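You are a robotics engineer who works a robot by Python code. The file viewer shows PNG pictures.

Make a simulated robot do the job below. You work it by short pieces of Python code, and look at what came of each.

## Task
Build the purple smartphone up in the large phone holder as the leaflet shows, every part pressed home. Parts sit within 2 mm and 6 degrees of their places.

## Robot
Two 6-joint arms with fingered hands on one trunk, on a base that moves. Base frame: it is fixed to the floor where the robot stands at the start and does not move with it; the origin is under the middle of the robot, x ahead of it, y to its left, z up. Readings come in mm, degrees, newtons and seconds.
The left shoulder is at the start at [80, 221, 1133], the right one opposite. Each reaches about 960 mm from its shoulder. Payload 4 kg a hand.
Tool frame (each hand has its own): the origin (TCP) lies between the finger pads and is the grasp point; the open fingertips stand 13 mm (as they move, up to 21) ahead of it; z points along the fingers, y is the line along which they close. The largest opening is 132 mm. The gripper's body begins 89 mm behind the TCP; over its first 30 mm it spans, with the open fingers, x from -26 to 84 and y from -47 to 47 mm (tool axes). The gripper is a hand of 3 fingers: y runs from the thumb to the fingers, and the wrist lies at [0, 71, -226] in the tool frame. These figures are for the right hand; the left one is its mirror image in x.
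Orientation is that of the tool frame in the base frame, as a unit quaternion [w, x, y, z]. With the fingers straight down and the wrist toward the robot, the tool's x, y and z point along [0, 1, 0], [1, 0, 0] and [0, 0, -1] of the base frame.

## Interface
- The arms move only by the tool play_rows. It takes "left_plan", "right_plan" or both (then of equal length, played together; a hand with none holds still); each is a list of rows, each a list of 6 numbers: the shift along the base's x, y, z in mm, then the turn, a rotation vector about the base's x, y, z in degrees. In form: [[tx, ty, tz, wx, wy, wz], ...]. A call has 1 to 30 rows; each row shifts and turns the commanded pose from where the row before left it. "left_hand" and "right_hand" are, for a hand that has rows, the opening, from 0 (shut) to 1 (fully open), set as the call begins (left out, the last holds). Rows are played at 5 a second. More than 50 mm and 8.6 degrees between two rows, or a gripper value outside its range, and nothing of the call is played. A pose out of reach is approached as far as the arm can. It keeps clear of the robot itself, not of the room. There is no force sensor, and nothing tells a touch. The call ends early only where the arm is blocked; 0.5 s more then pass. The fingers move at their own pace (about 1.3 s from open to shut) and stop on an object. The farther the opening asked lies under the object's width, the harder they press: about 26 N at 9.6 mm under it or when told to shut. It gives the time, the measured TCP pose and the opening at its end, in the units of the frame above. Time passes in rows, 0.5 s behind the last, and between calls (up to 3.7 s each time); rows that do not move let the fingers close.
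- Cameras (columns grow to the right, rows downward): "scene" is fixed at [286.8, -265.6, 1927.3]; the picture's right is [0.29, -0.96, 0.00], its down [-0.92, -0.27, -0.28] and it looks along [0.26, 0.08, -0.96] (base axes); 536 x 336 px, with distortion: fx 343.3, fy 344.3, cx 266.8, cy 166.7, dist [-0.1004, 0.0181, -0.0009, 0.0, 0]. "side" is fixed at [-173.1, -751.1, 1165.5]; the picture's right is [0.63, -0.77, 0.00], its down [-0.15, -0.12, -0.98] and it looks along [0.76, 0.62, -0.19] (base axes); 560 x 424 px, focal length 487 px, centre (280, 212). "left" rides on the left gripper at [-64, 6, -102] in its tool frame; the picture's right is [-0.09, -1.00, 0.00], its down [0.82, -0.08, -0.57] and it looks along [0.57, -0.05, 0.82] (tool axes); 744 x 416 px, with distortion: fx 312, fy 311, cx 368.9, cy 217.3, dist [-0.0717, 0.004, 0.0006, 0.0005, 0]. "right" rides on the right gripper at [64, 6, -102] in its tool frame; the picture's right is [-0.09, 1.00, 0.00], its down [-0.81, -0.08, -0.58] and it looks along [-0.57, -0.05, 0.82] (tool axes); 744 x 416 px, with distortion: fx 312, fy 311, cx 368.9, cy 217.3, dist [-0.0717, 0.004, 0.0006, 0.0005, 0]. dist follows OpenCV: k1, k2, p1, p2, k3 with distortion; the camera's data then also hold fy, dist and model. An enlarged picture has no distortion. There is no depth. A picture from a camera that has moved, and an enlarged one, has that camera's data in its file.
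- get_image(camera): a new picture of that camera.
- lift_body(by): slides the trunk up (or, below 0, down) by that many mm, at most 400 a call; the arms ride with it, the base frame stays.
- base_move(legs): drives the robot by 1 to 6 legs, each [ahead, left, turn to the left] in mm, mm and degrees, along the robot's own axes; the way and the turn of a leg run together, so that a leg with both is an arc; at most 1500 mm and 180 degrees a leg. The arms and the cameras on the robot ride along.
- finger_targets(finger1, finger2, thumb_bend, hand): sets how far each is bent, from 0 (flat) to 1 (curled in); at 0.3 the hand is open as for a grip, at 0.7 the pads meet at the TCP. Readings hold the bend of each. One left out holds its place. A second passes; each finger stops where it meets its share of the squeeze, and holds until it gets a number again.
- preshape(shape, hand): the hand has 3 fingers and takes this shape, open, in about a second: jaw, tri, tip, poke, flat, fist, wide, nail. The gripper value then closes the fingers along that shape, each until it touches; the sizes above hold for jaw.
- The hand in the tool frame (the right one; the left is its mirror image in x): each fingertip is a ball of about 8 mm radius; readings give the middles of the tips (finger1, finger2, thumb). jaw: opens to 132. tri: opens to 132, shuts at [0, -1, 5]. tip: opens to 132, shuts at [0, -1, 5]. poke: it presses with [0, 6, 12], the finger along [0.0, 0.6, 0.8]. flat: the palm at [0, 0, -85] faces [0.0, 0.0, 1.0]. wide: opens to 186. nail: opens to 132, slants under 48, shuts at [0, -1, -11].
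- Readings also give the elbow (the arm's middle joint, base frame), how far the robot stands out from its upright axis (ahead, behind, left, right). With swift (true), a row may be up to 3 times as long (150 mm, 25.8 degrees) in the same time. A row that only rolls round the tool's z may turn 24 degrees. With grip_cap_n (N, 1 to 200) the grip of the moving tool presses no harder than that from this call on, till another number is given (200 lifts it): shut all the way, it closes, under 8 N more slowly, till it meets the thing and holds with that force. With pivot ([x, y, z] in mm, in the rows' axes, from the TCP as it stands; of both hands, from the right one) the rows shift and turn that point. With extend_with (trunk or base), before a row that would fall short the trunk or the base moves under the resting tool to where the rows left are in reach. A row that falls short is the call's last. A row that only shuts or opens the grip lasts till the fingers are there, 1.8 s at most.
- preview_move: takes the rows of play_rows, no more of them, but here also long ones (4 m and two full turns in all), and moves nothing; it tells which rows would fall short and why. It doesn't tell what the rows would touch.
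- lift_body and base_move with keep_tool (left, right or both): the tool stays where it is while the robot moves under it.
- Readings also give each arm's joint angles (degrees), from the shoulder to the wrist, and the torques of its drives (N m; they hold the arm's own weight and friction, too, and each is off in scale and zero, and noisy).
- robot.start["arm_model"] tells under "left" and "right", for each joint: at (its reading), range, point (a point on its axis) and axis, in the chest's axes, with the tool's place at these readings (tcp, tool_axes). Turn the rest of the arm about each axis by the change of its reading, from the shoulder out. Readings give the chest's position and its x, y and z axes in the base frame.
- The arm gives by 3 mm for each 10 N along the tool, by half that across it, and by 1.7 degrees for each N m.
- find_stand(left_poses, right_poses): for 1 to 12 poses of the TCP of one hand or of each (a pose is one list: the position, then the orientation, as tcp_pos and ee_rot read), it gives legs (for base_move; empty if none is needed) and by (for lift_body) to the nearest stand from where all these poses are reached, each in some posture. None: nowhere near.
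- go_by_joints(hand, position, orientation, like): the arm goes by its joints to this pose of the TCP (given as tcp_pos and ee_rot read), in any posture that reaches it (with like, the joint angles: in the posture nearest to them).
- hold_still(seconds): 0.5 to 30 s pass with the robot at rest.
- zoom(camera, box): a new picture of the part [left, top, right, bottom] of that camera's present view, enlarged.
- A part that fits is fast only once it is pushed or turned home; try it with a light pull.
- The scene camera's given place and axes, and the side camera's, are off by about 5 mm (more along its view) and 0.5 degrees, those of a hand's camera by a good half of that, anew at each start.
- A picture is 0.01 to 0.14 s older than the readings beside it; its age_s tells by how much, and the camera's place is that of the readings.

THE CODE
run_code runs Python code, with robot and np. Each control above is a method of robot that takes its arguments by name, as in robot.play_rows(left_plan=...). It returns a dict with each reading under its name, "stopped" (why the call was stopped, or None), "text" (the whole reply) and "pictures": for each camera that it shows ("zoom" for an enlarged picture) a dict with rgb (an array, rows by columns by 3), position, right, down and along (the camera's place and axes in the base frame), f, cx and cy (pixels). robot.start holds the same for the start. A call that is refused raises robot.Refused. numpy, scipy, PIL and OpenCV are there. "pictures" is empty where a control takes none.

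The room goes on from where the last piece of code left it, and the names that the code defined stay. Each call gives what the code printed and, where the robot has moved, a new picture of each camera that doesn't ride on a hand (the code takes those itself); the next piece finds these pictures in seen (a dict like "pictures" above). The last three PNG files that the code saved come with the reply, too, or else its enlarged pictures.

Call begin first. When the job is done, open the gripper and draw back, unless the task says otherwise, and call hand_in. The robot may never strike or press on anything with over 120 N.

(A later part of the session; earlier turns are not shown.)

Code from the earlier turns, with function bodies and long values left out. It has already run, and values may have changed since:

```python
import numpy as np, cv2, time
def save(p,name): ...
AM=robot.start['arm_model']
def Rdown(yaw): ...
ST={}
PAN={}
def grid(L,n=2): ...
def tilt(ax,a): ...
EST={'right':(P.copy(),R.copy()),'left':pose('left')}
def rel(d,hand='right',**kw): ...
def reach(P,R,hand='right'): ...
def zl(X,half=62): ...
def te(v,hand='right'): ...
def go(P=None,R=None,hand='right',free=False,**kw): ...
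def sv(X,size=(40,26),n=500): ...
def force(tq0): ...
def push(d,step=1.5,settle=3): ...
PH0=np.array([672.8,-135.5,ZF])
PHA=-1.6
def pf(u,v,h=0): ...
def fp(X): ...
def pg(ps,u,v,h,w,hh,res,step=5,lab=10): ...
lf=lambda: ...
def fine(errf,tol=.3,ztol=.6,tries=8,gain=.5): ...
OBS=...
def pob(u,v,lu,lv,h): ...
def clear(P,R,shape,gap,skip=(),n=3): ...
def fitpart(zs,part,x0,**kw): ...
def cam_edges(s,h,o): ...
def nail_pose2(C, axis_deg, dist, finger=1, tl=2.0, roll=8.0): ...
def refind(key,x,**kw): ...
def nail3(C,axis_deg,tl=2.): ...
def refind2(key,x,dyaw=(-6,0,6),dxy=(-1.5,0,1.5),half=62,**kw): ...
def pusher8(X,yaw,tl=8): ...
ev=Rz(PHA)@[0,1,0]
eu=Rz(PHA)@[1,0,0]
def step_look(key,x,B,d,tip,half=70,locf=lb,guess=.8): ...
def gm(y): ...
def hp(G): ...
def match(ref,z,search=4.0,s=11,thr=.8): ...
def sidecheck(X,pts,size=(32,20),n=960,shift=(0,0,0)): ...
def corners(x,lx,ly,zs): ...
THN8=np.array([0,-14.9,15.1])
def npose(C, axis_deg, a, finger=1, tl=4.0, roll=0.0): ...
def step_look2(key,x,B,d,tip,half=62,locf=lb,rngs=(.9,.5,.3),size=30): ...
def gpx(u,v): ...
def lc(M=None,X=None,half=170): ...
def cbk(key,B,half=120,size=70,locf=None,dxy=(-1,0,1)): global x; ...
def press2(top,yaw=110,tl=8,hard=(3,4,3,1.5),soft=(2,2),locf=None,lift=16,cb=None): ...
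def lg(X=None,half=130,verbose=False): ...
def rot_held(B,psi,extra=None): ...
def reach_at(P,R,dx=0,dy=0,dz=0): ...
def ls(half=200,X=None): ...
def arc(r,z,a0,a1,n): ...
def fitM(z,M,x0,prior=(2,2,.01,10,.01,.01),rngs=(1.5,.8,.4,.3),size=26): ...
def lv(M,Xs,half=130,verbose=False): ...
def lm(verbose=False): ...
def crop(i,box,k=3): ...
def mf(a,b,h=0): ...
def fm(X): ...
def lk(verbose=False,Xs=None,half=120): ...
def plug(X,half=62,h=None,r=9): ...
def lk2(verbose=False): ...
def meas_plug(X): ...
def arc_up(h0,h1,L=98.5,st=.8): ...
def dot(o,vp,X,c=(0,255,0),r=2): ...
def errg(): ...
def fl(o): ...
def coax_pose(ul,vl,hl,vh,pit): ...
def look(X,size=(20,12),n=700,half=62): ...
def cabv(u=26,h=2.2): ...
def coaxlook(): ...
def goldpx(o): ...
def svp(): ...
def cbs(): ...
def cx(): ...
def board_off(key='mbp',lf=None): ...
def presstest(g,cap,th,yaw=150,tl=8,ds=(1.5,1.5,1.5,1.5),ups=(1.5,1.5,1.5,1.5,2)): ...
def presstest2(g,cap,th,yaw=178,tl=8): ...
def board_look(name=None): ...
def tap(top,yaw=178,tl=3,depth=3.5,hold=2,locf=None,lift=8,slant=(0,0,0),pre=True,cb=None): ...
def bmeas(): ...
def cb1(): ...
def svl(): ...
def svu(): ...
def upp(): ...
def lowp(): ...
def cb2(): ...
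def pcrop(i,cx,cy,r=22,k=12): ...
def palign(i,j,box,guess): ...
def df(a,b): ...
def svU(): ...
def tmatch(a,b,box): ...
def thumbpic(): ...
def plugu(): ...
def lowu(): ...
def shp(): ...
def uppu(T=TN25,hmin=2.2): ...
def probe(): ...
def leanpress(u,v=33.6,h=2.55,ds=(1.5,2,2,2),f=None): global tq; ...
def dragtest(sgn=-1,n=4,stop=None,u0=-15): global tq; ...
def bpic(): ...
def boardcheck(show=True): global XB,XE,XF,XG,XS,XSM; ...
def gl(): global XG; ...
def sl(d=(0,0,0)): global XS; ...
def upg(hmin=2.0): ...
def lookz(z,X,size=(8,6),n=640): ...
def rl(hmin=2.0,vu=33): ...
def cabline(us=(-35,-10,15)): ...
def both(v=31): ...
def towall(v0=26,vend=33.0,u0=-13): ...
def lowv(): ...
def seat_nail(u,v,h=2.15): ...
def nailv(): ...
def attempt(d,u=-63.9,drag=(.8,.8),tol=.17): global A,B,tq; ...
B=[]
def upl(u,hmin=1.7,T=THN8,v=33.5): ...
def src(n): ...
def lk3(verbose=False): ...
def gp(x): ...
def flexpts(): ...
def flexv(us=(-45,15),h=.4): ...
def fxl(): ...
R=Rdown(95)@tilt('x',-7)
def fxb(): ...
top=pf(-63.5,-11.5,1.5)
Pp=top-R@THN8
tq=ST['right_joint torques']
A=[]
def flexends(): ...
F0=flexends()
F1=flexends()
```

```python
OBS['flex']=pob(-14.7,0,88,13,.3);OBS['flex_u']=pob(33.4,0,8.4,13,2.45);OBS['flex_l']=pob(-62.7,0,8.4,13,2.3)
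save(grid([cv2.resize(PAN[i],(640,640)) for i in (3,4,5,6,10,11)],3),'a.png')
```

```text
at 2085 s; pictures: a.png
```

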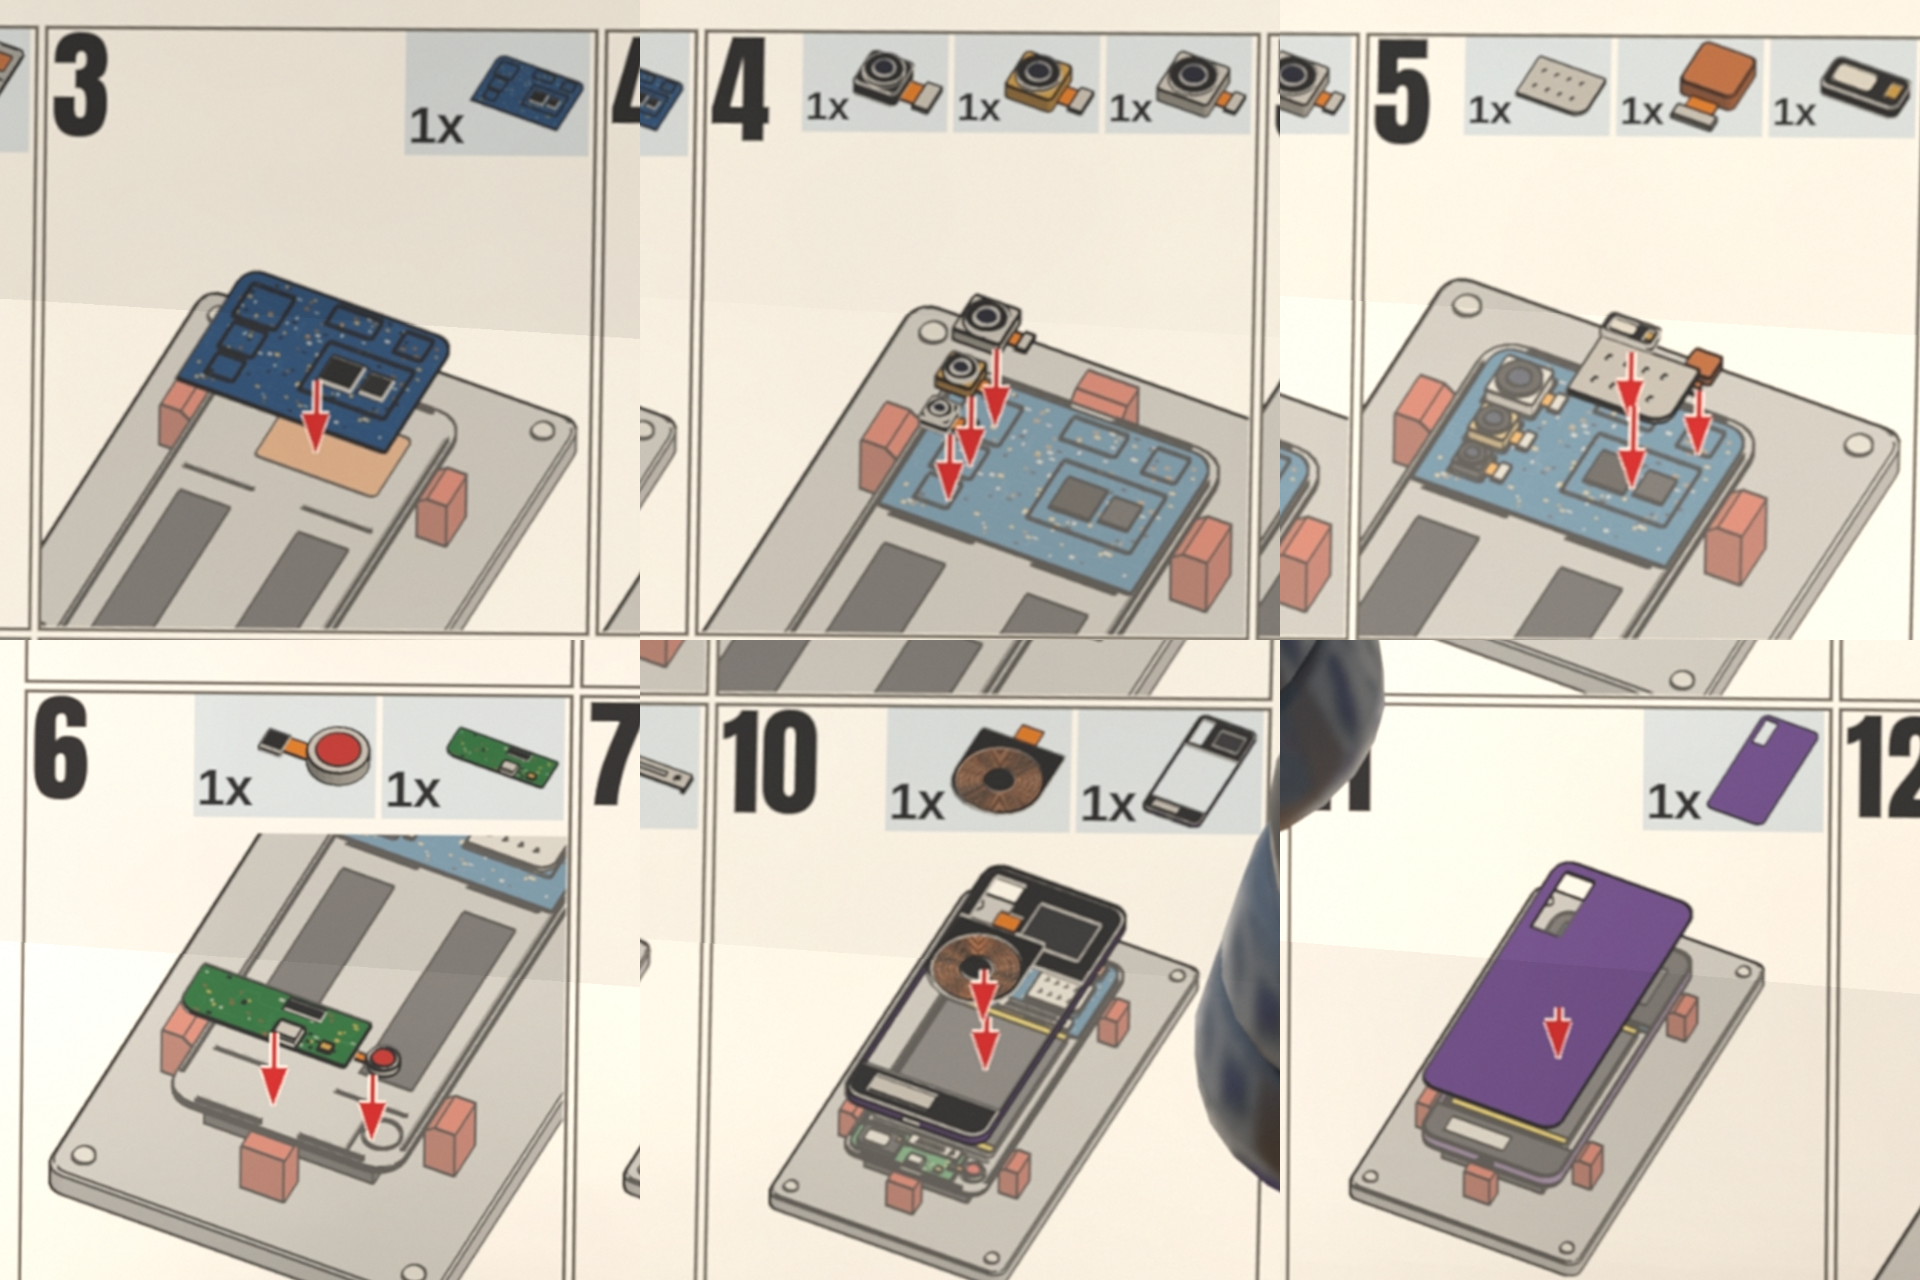

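```python
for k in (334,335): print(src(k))
print(OBS['floor'],OBS['wallB'],[ (k,fp([OBS[k][0],OBS[k][1],OBS[k][5]]).round(1),OBS[k][2:4]) for k in ('cl1','cl2','cl3','cl4','cl5','cl6')])
OBS['plate']=(PH0[0],PH0[1],230,125,PHA,851.7)
G=pf(-102,31,1.7)
for t in (-60,-50,-45,-35,0,35,45,50,60):
    R=Rdown(88.4)@tilt('x',t);P=G-R@[0,-.5,4.65]
    print(t,R[:,2].round(2),round(reach(P,R)[0]),round(reach_at(P,R,dy=80)[0]),round(reach_at(P,R,dx=-60)[0]),clear(P,R,'jaw',0,n=2),clear(P,R,'jaw',10,n=2))
```

```text
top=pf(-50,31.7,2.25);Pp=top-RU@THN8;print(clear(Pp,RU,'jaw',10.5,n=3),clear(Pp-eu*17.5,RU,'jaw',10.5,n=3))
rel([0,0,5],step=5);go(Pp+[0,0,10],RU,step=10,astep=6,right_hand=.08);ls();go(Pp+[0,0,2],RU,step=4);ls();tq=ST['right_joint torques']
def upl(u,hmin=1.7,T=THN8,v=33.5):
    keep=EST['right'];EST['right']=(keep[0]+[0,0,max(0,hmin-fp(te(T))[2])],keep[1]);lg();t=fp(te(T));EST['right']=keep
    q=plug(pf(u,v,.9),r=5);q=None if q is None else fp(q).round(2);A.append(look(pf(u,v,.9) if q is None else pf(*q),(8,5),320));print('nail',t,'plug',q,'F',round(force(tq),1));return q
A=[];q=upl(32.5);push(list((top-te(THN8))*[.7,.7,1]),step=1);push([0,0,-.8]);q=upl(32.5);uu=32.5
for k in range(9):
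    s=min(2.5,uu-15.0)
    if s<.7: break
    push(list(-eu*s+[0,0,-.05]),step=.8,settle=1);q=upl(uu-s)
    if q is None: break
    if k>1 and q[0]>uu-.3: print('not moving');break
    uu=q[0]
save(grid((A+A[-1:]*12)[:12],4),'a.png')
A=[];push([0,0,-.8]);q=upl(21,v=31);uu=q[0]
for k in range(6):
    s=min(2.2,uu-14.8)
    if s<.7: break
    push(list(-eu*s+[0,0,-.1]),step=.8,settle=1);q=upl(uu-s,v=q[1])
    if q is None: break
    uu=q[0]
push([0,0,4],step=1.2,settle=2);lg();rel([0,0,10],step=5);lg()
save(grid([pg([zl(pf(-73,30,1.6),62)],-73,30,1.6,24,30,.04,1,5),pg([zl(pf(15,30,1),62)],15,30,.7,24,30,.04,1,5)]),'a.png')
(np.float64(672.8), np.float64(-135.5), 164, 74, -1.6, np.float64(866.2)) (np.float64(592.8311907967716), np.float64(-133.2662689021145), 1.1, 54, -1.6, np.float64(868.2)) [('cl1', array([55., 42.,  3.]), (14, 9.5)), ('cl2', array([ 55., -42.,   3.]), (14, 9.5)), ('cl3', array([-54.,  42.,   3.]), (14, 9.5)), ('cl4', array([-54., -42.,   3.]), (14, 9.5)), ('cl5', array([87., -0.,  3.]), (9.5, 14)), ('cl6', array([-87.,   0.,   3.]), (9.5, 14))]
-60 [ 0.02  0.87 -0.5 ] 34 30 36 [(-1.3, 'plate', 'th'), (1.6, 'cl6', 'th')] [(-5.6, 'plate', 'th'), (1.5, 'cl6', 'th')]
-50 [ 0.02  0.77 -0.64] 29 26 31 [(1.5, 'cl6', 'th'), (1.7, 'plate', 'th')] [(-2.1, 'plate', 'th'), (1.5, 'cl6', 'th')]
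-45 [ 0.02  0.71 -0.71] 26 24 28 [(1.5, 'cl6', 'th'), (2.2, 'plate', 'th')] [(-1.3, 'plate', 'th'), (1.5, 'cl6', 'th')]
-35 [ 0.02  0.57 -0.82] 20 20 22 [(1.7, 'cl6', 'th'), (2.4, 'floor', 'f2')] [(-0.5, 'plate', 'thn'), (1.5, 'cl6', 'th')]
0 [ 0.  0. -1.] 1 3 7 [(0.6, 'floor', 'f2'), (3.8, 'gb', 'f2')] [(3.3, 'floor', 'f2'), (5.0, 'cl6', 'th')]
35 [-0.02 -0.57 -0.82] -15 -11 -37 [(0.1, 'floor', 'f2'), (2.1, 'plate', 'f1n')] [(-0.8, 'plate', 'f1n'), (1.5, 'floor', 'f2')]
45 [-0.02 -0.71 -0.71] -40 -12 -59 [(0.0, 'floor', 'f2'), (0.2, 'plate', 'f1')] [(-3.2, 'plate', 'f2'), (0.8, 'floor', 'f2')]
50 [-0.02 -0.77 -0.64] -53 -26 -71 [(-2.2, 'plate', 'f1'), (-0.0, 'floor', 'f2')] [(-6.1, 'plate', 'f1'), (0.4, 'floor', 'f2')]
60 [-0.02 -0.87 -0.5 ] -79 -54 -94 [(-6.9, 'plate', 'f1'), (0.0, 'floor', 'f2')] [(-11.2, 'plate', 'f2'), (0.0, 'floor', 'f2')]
at 2085 s; pictures: none, as the robot has not moved
```

```python
print(AM['right']['range'])
ts=(-50,-25,0,20,35,45)
for dz in (-60,0,60):
  for dx in (-100,0):
    for dy in (0,150,300,450):
        out=[]
        for t in ts:
            R=Rdown(88.4)@tilt('x',t);P=G-R@[0,-.5,4.65];out.append(round(reach_at(P,R,dx,dy,dz)[0]))
        print(dz,dx,dy,out)
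print(ST['chest position'],robot.start.keys())
```

```text
[[-107.0, 107.0], [-66.0, 124.0], [0.0, 0.0], [2.0, 147.0], [-164.0, 164.0], [-115.0, 115.0], [-172.0, 172.0]]
-60 -100 0 [23, 11, 3, 2, -30, -51]
-60 -100 150 [19, 12, 6, 2, -1, -3]
-60 -100 300 [19, 17, 16, 14, 11, 8]
-60 -100 450 [26, 25, 28, 29, 27, 24]
-60 0 0 [19, 4, -29, -56, -19, -38]
-60 0 150 [15, 8, -2, -23, -39, -50]
-60 0 300 [12, 13, 12, 9, 6, 3]
-60 0 450 [15, 20, 26, 28, 27, 24]
0 -100 0 [33, 21, 13, -20, -52, -74]
0 -100 150 [29, 22, 14, 9, -7, -28]
0 -100 300 [30, 27, 23, 19, 15, 3]
0 -100 450 [-1, 35, 36, 34, 30, 20]
0 0 0 [29, 14, 1, -14, -15, -40]
0 0 150 [25, 17, 7, -1, -20, -9]
0 0 300 [22, 23, 20, 14, 9, 5]
0 0 450 [26, 30, 34, 33, 29, 25]
60 -100 0 [32, 32, -5, -44, -76, -98]
60 -100 150 [35, 32, 24, -3, -33, -55]
60 -100 300 [21, 37, 32, 26, -7, -27]
60 -100 450 [-24, 24, 36, 28, -2, -18]
60 0 0 [39, 24, 11, -6, -41, -65]
60 0 150 [35, 27, 15, 7, 4, -18]
60 0 300 [33, 33, 28, 20, 13, 9]
60 0 450 [23, 40, 42, 39, 32, 26]
[113.1, -117.7, 1486.3] dict_keys(['stopped', 'text', 'time', 'left_tcp_pos', 'left_ee_rot', 'left_finger_gap', 'left_shape', 'left_bend', 'left_fingertips', 'left_joint angles', 'left_joint torques', 'left_elbow', 'right_tcp_pos', 'right_ee_rot', 'right_finger_gap', 'right_shape', 'right_bend', 'right_fingertips', 'right_joint angles', 'right_joint torques', 'right_elbow', 'trunk travel left (down, up)', 'robot x, y, heading', 'stands out', 'chest position', 'chest axes', 'pictures', 'arm_model'])
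at 2085 s; pictures: none, as the robot has not moved
```

```python
RU3=Rdown(178.4)@tilt('x',-3);top=pf(-22,31.4,1.75);Pp=top-RU3@THN8;print(clear(Pp,RU3,'jaw',10.5,n=3),clear(Pp-eu*35,RU3,'jaw',10.5,n=3))
go(pf(-10,20,34),Rdown(140),step=12,astep=8,right_hand=.08,settle=0);go(Pp+[0,0,10],RU3,step=10,astep=8);ls();go(Pp+[0,0,2],RU3,step=4);ls();tq=ST['right_joint torques']
def upl2(u,hmin=1.5,T=THN8,v=33.2,lf=None):
    keep=EST['right'];EST['right']=(keep[0]+[0,0,max(0,hmin-fp(te(T))[2])],keep[1]);(lf or ls)();t=fp(te(T));EST['right']=keep
    q=plug(pf(u,v,.9),r=5);q=None if q is None else fp(q).round(2);A.append(look(pf(u,v,.9) if q is None else pf(*q),(8,5),320));print('nail',t,'plug',q,'F',round(force(tq),1));return q
A=[];q=upl2(14.7);push(list((top-te(THN8))*[.7,.7,1]),step=1);push([0,0,-.9]);q=upl2(14.7);uu=14.7
for k in range(5):
    s=3.
    push(list(-eu*s+[0,0,-.02]),step=1,settle=1);q=upl2(uu-s)
    if q is None: break
    if k>1 and q[0]>uu-.3: print('not moving');break
    uu=q[0]
save(grid((A+A[-1:]*8)[:8],4),'a.png')
```

```text
[(-0.2, 'wallL', 'thn'), (0.3, 'cl3', 'f2n'), (1.8, 'floor', 'thn')] [(-0.2, 'wallL', 'thn'), (1.3, 'cl3', 'thn'), (1.8, 'floor', 'thn')]
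nail [-22.47  31.01   3.21] plug [15.09 33.54  0.9 ] F 0.0
nail [-22.43  32.01   1.72] plug [15.07 33.56  0.9 ] F 1.8
nail [-23.79  31.74   1.52] plug [14.52 33.53  0.9 ] F 2.2
nail [-27.09  31.1    1.44] plug [13.96 33.44  0.9 ] F 2.0
nail [-29.56  31.56   2.09] plug [12.68 33.37  0.9 ] F 1.8
nail [-34.12  31.17   1.77] plug [ 9.55 33.3   0.9 ] F 2.9
nail [-35.24  31.57   1.81] plug [10.93 33.25  0.9 ] F 1.8
not moving
at 2098 s; pictures: scene, side, a.png
```

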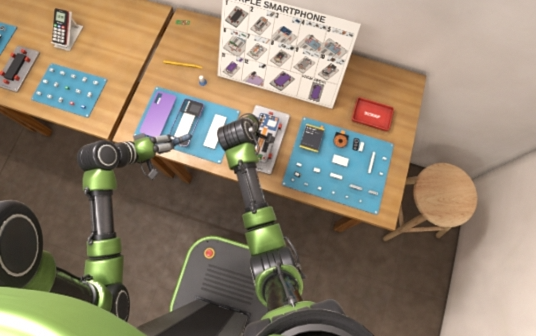

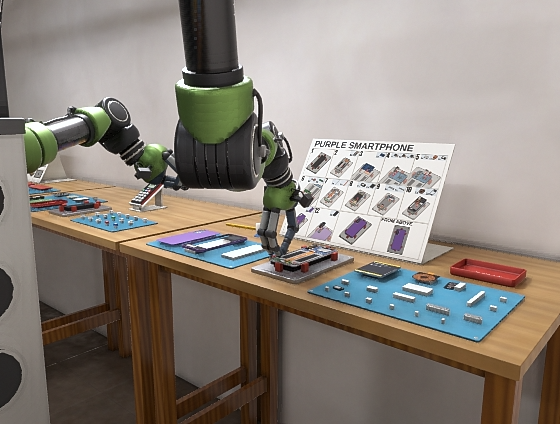

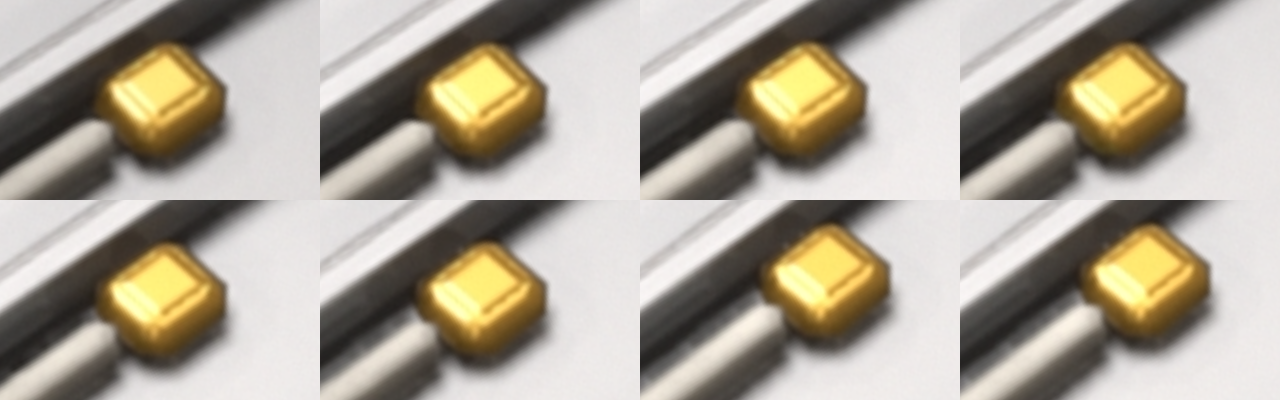

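```python
push([0,0,3],step=1,settle=0);rel([0,0,5],step=4)
R6=Rdown(178.4)@tilt('x',-7);top=pf(16,30.6,.55);Pp=top-R6@THN8;print(clear(Pp,R6,'jaw',10.5,n=3),clear(Pp-eu*35,R6,'jaw',10.5,n=3))
go(Pp+[0,0,8],R6,step=10,astep=4);ls();go(Pp+[0,0,2.5],R6,step=4);ls();tq=ST['right_joint torques']
push(list((top-te(THN8))*[.8,.8,1]),step=1)
def cpl():
    keep=EST['right'];lg();t=fp(te(THN8));o=pg([zl(pf(-85,30,1.6),110)],-92,30,1.6,24,56,.1,2,10);EST['right']=keep;print('nail',t,'F',round(force(tq),1));return o
A=[cpl()]
for k in range(3):
    push(list(-eu*4),step=1,settle=2);A.append(cpl())
save(grid(A,4),'a.png');save(sv(pf(-35,30,2),(110,50),1200),'b.png')
```

```text
[(0.0, 'wallL', 'thn'), (0.6, 'floor', 'thn'), (8.8, 'flex', 'f1n')] [(0.0, 'wallL', 'thn'), (0.6, 'floor', 'thn'), (1.2, 'cl3', 'f2n')]
nail [16.71 30.51  1.59] F 2.0
nail [14.24 30.54  2.01] F 5.3
nail [ 9.11 30.28  0.83] F 3.1
nail [ 5.32 30.16  1.7 ] F 4.6
at 2109 s; pictures: scene, side, a.png, b.png
```

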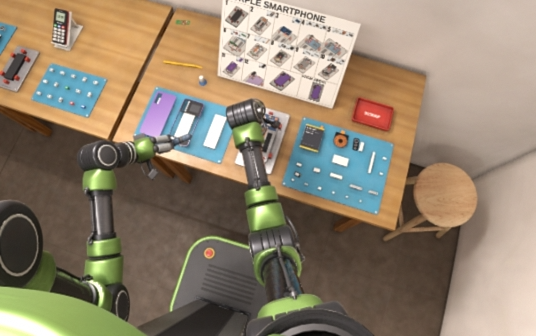

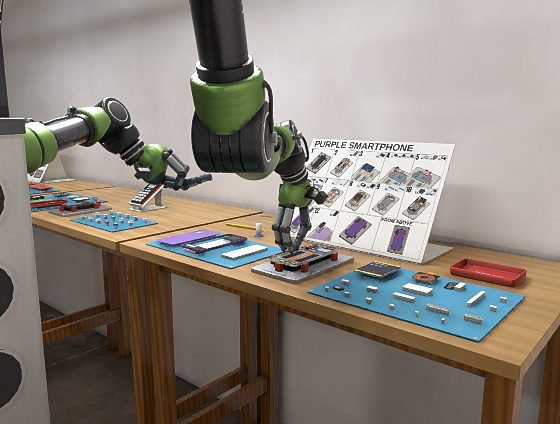

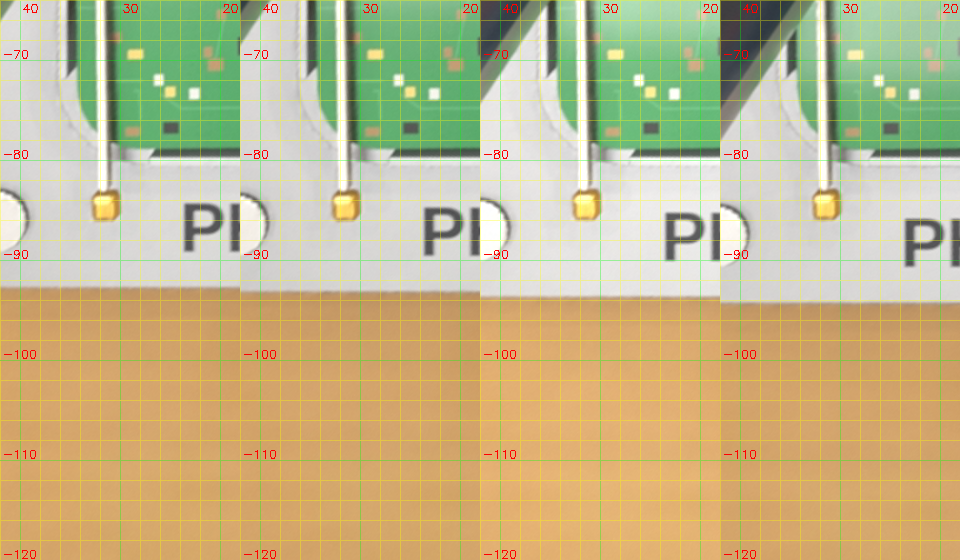

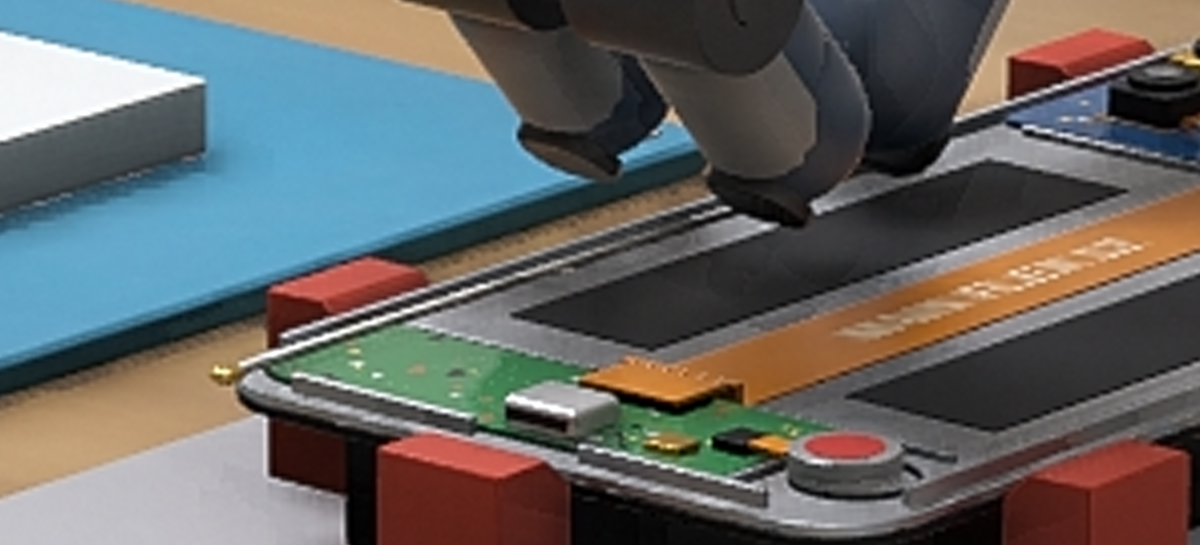

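```python
push([0,0,4],step=1,settle=0);rel([0,0,8],step=4)
top=pf(-90,32.4,1.3);Pp=top-RU3@THN8;print(reach(Pp,RU3)[0],clear(Pp,RU3,'jaw',10.5,n=3),clear(Pp+eu*12,RU3,'jaw',10.5,n=3))
go(Pp+[0,0,11],RU3,step=12,astep=4);lg(verbose=True);go(Pp+[0,0,2.5],RU3,step=4);lg();tq=ST['right_joint torques']
push(list((top-te(THN8))*[.8,.8,1]),step=1)
A=[];q=upl2(11,hmin=0,lf=lg);uu=11
for k in range(4):
    push(list(eu*2.8),step=1,settle=2);q=upl2(uu+(2.5 if k else 0),hmin=0,lf=lg)
    if q is None: break
    uu=q[0]
save(grid((A+A[-1:]*8)[:8],4),'a.png');save(sv(pf(-75,30,2),(40,20),1000),'b.png')
```

```text
34.15938798138683 [(6.3, 'floor', 'th'), (6.7, 'wallB', 'th'), (7.2, 'gb', 'th')] [(0.4, 'gb', 'thn'), (1.3, 'wallB', 'thn'), (1.4, 'floor', 'thn')]
loc n 43 [-0.24  0.88  0.46  0.03  0.   -0.05] res 0.021
nail [-90.8   32.71   1.62] plug [11.87 33.27  0.9 ] F -0.2
nail [-88.07  32.69   1.62] plug [12.   33.35  0.9 ] F -0.6
nail [-85.07  32.46   1.8 ] plug [15.01 34.74  0.9 ] F -1.4
nail [-82.29  32.9    1.88] plug [18.51 35.85  0.9 ] F -1.9
nail [-79.38  32.22   1.93] plug [16.84 33.11  0.9 ] F -1.1
at 2121 s; pictures: scene, side, a.png, b.png
```

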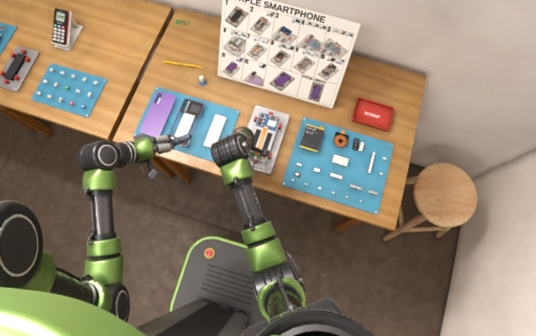

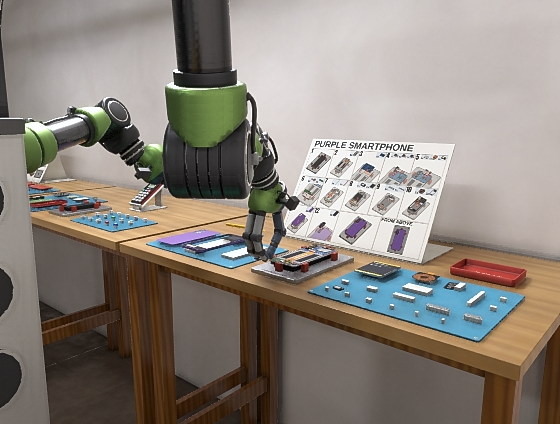

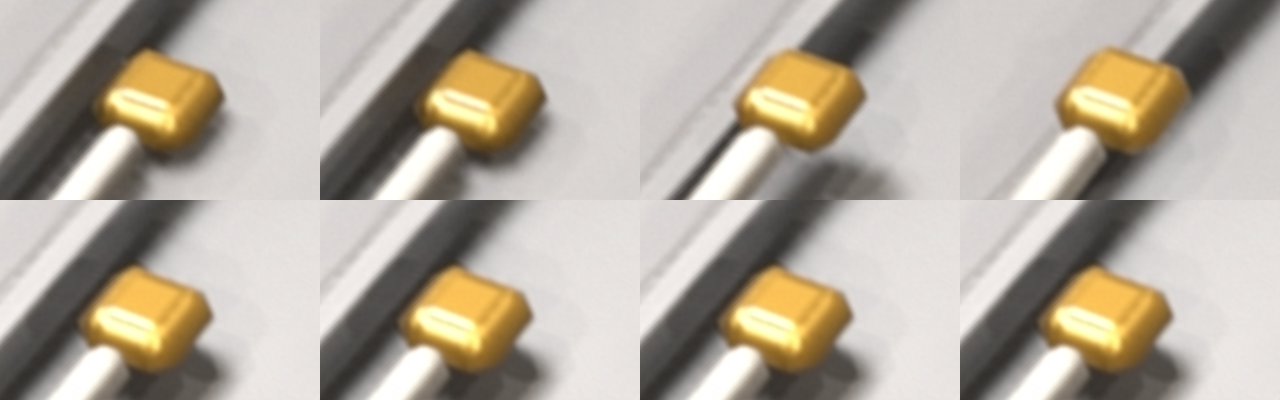

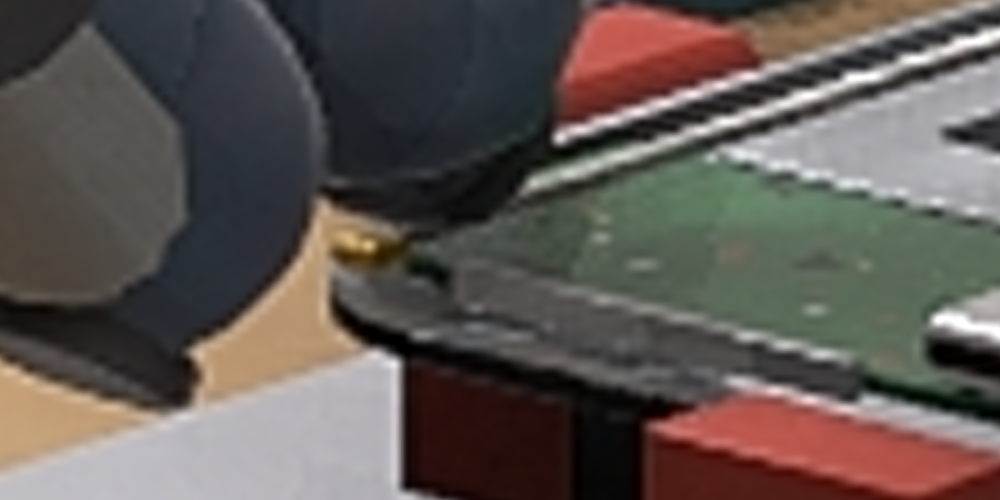

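```python
push([0,0,3],step=.8,settle=1);rel([0,0,10],step=4)
R9=Rdown(96)@tilt('x',-7);top=pf(-90,32.6,1.25);Pp=top-R9@THN8;print(reach(Pp,R9)[0],clear(Pp,R9,'jaw',10.5,n=3),clear(Pp+eu*15,R9,'jaw',10.5,n=3))
go(pf(-60,36,22),R9,step=8,astep=8,right_hand=.3);lg(verbose=True)
a=pg([zl(pf(-78,30,1.6),62)],-77,30,1.6,20,20,.04,1,5);b=look(pf(-80.5,31.5,1.6),(8,8),500)
save(grid([a,b]),'a.png');save(sv(pf(-79,31,2),(16,8),1000),'b.png')
```

```text
6.1907599732308825 [(4.0, 'floor', 'thn'), (6.2, 'gb', 'thn'), (6.3, 'wallB', 'th')] [(0.3, 'gb', 'thn'), (1.0, 'wallL', 'thn'), (1.3, 'floor', 'thn')]
loc n 47 [-0.52  1.41  1.06 -0.02 -0.   -0.05] res 0.015
at 2127 s; pictures: scene, side, a.png, b.png
```

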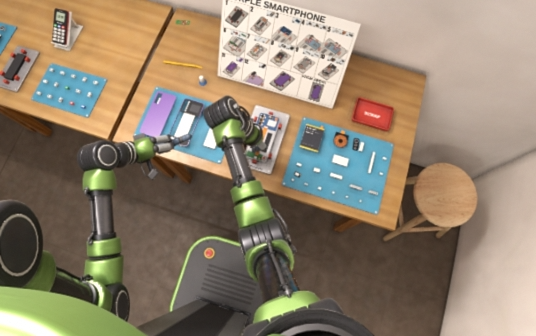

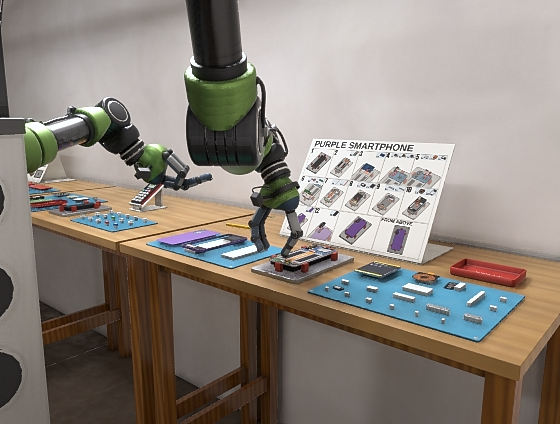

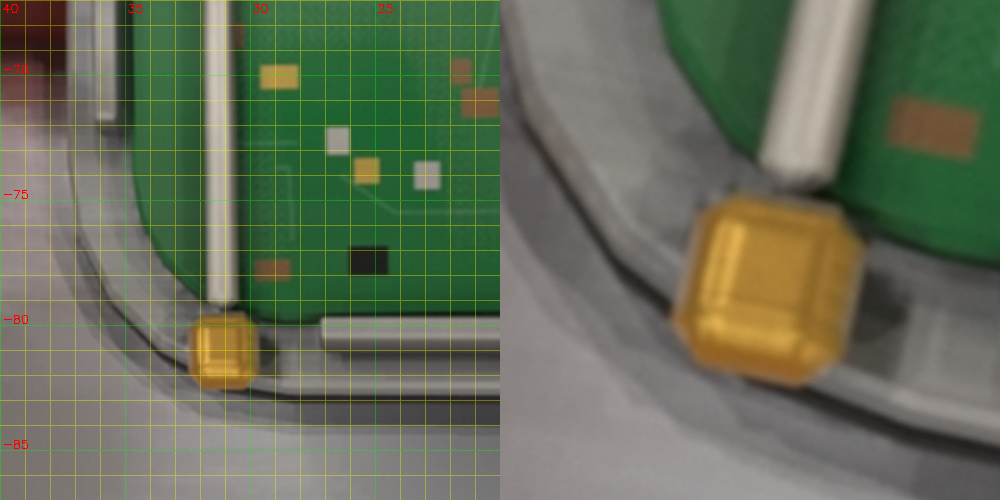

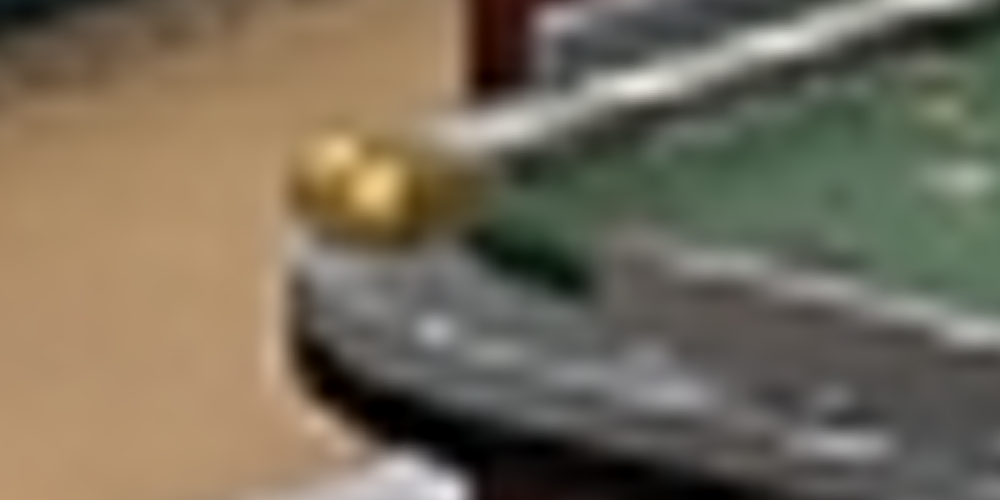

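```python
top=pf(-89.5,32.3,1.2);Pp=top-R9@THN8
go(Pp+[0,0,8],R9,step=8,right_hand=.08);lg();go(Pp+[0,0,2.5],R9,step=4);lg();tq=ST['right_joint torques']
push(list((top-te(THN8))*[.8,.8,1]),step=1)
def st2(d=None):
    if d is not None: push(list(d),step=.8,settle=2)
    q=upl2(UU[0],hmin=0,lf=lg);B.append(sv(pf(-77,31,2.5),(24,15),320))
    if q is not None: UU[0]=q[0]+1.5
A=[];B=[];UU=[15];st2()
for k in range(3): st2(eu*2)
save(grid(A+B,4),'a.png')
```

```text
nail [-89.45  32.75   1.56] plug [14.82 32.34  0.9 ] F -0.0
nail [-87.45  32.35   1.56] plug [16.25 32.07  0.9 ] F -1.2
nail [-85.75  32.57   2.04] plug [18.58 32.2   0.9 ] F 0.6
nail [-83.58  32.7    2.13] plug [19.03 32.3   0.9 ] F -1.8
at 2134 s; pictures: scene, side, a.png
```

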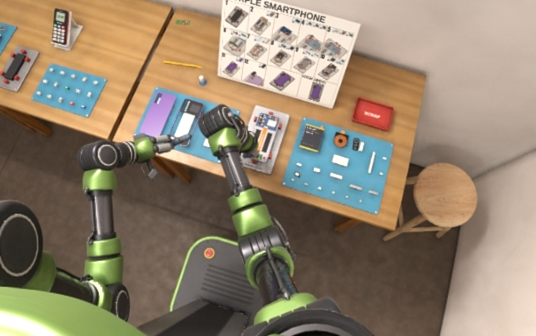

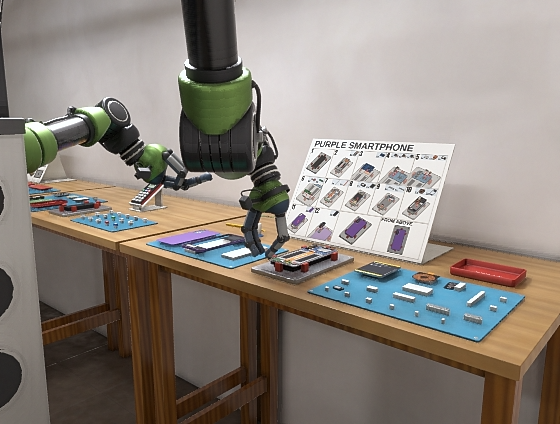

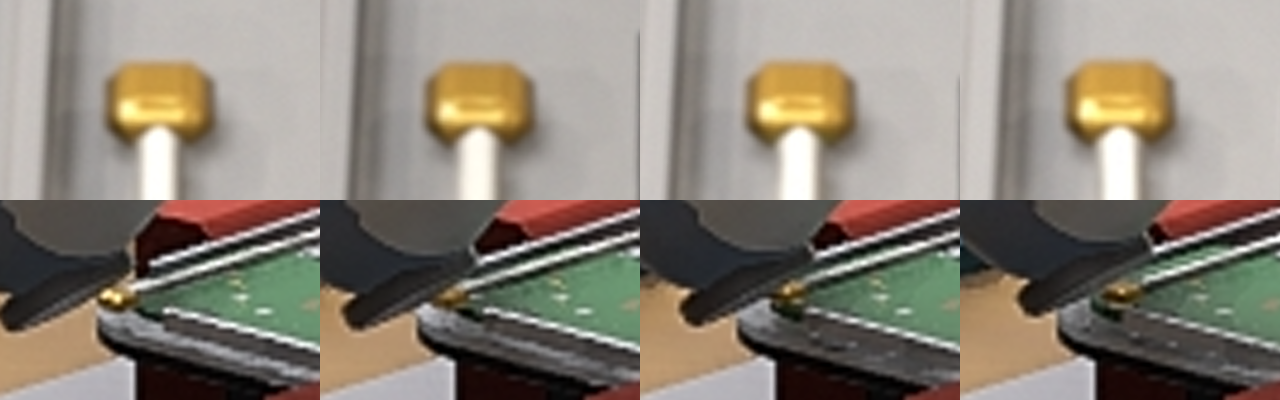

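```python
A=[];B=[]
def st2(d=None):
    if d is not None: push(list(d),step=.8,settle=2)
    q=upl2(UU[0],hmin=0,lf=lg);B.append(sv(pf(UU[0]-96,31,2.5),(24,15),320))
    if q is not None: UU[0]=q[0]+1.5
st2(eu*2+[0,0,-.55])
for k in range(3): st2(eu*2.6+ev*.2)
save(grid(A+B,4),'a.png')
```

```text
nail [-81.31  32.67   0.83] plug [19.08 32.33  0.9 ] F -1.8
nail [-78.8   32.9    1.29] plug [19.05 32.41  0.9 ] F -1.3
nail [-76.    32.9    0.87] plug [18.87 32.58  0.9 ] F -1.8
nail [-73.12  32.81   0.93] plug [19.04 32.54  0.9 ] F -1.7
at 2139 s; pictures: scene, side, a.png
```

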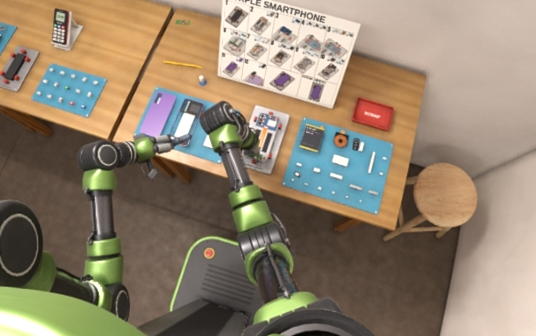

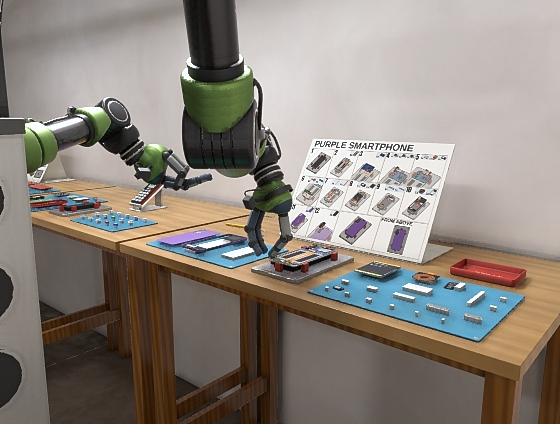

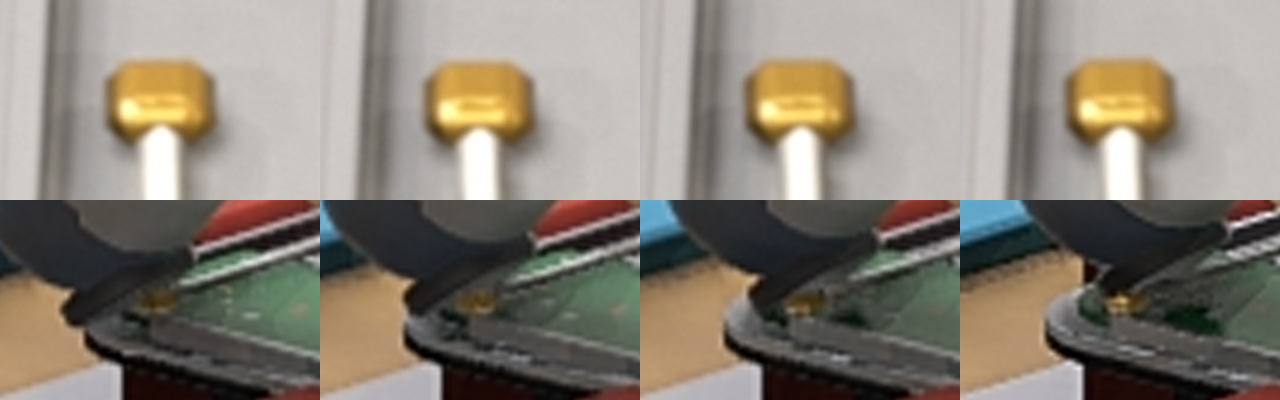

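```python
push([0,0,3],step=.8,settle=1);rel([0,0,8],step=4);go(pf(-55,34,24),Rdown(96),step=8,right_hand=.35);lg()
a=pg([zl(pf(-75,28,1.6),80)],-72,28,1.6,24,24,.04,1,5);print(fp(plug(pf(-77,29,1.6),r=4)),fp(plug(pf(19,32.5,.7),r=4)))
save(a,'a.png')
```

```text
[-77.28  28.34   1.6 ] [19.22 32.53  0.7 ]
at 2143 s; pictures: scene, side, a.png
```

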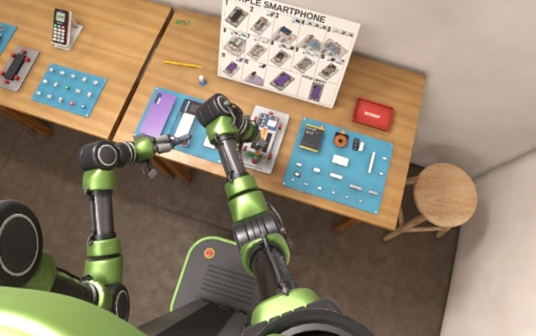

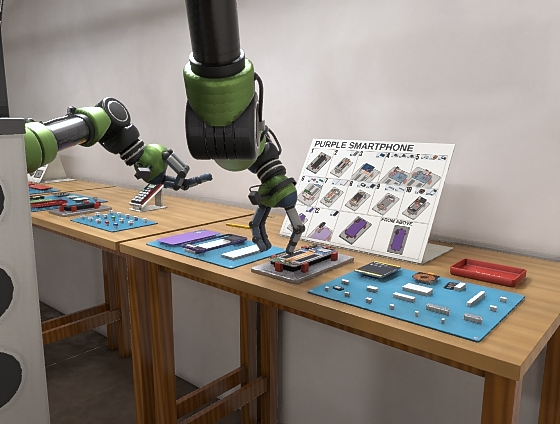

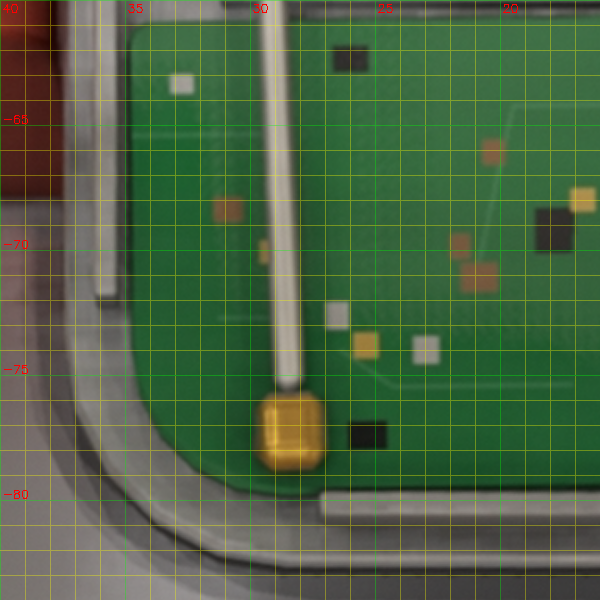

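```python
top=pf(-80.6,32.2,1.3);Pp=top-RU3@THN8
go(pf(-80,32,26),Rdown(140),step=8,astep=8,right_hand=.08,settle=0);go(Pp+[0,0,10],RU3,step=8,astep=8);lg();go(Pp+[0,0,2.8],RU3,step=4);lg();tq=ST['right_joint torques']
fine(lambda:(lg() and top+[0,0,2]-te(THN8)),tol=.4,ztol=.4,gain=.7,tries=4)
A=[];B=[];UU=[19.2];st2([0,0,-2])
for k in range(3): st2(eu*1.8-ev*(k>0)*.8)
save(grid(A+B,4),'a.png')
```

```text
e [ 0.03 -0.12 -0.08]; ok
nail [-80.62  32.63   1.5 ] plug [18.97 32.47  0.9 ] F 2.5
nail [-78.8   32.5    0.99] plug [20.84 32.41  0.9 ] F 1.3
nail [-77.71  32.13   1.81] plug [20.99 32.41  0.9 ] F 0.4
nail [-75.53  31.17   1.58] plug [23.35 32.72  0.9 ] F 0.8
at 2152 s; pictures: scene, side, a.png
```

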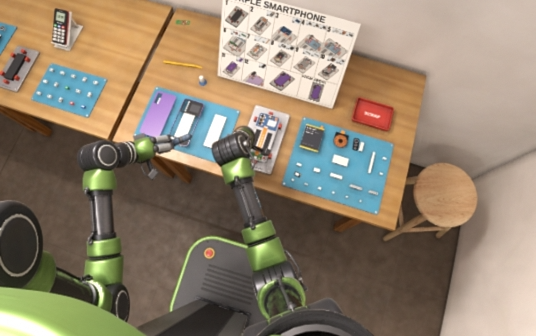

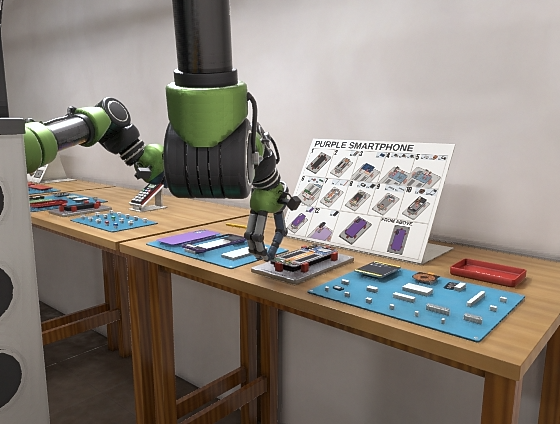

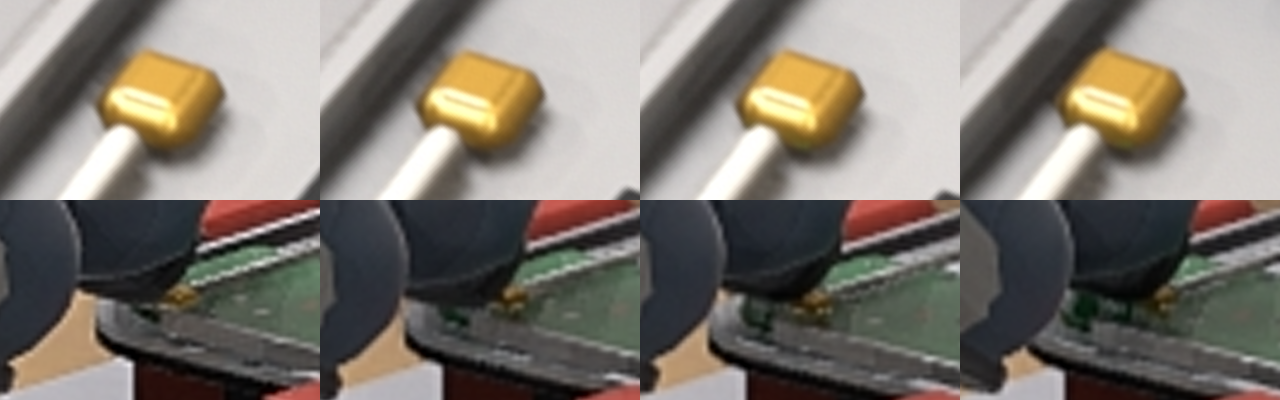

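```python
A=[];B=[]
st2(eu*1.2-ev*1.6+[0,0,-.2])
for k in range(3): st2(eu*1.9)
save(grid(A+B,4),'a.png')
```

```text
nail [-73.95  29.79   0.97] plug [25.68 32.92  0.9 ] F -0.2
nail [-72.64  29.18   1.35] plug [26.51 33.03  0.9 ] F 0.3
nail [-71.21  29.45   1.12] plug [27.86 33.05  0.9 ] F -2.0
nail [-69.04  29.44   0.87] plug [29.32 32.97  0.9 ] F -1.3
at 2157 s; pictures: scene, side, a.png
```

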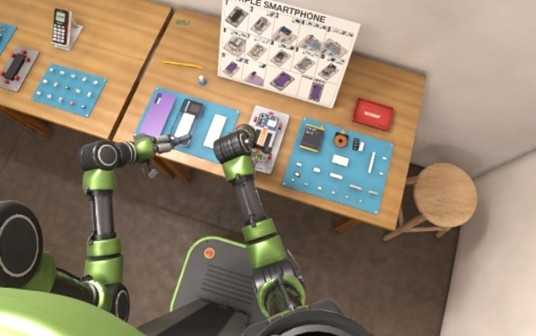

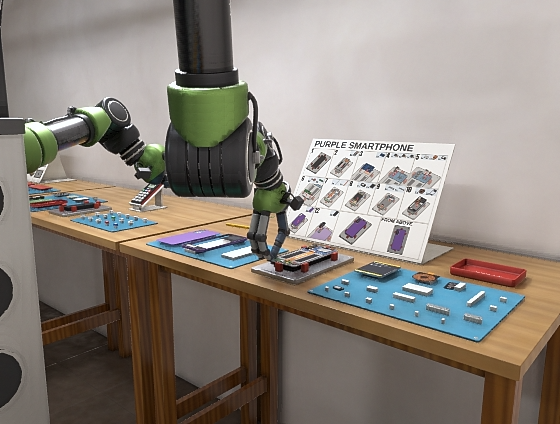

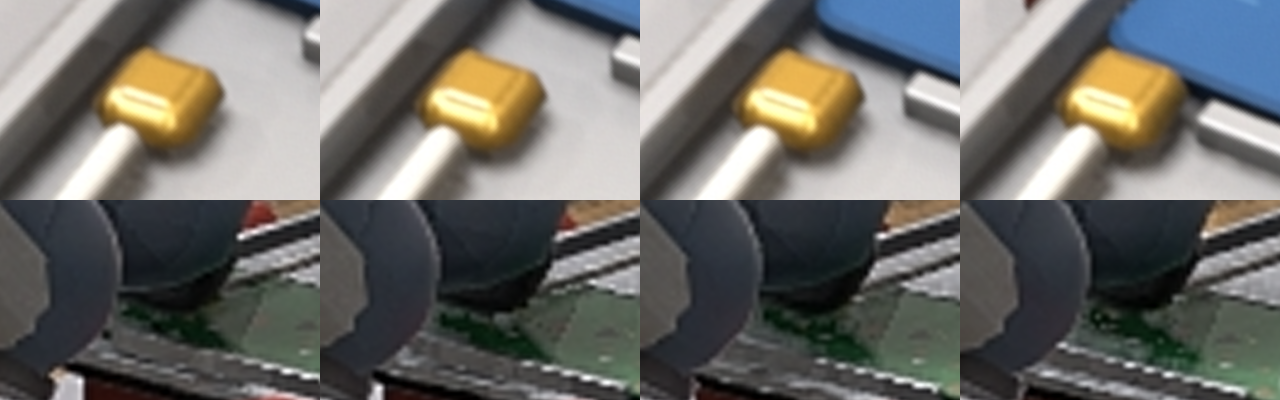

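```python
A=[];B=[]
for k in range(4):
    st2(eu*.6)
save(grid(A+B,4),'a.png')
```

```text
nail [-67.7   29.35   2.4 ] plug [29.94 33.33  0.9 ] F 1.2
nail [-67.72  29.41   2.85] plug [29.94 33.31  0.9 ] F 2.8
nail [-66.36  29.63   2.26] plug [29.79 33.3   0.9 ] F 3.4
nail [-66.58  29.67   1.89] plug [29.61 33.3   0.9 ] F 0.3
at 2160 s; pictures: scene, side, a.png
```

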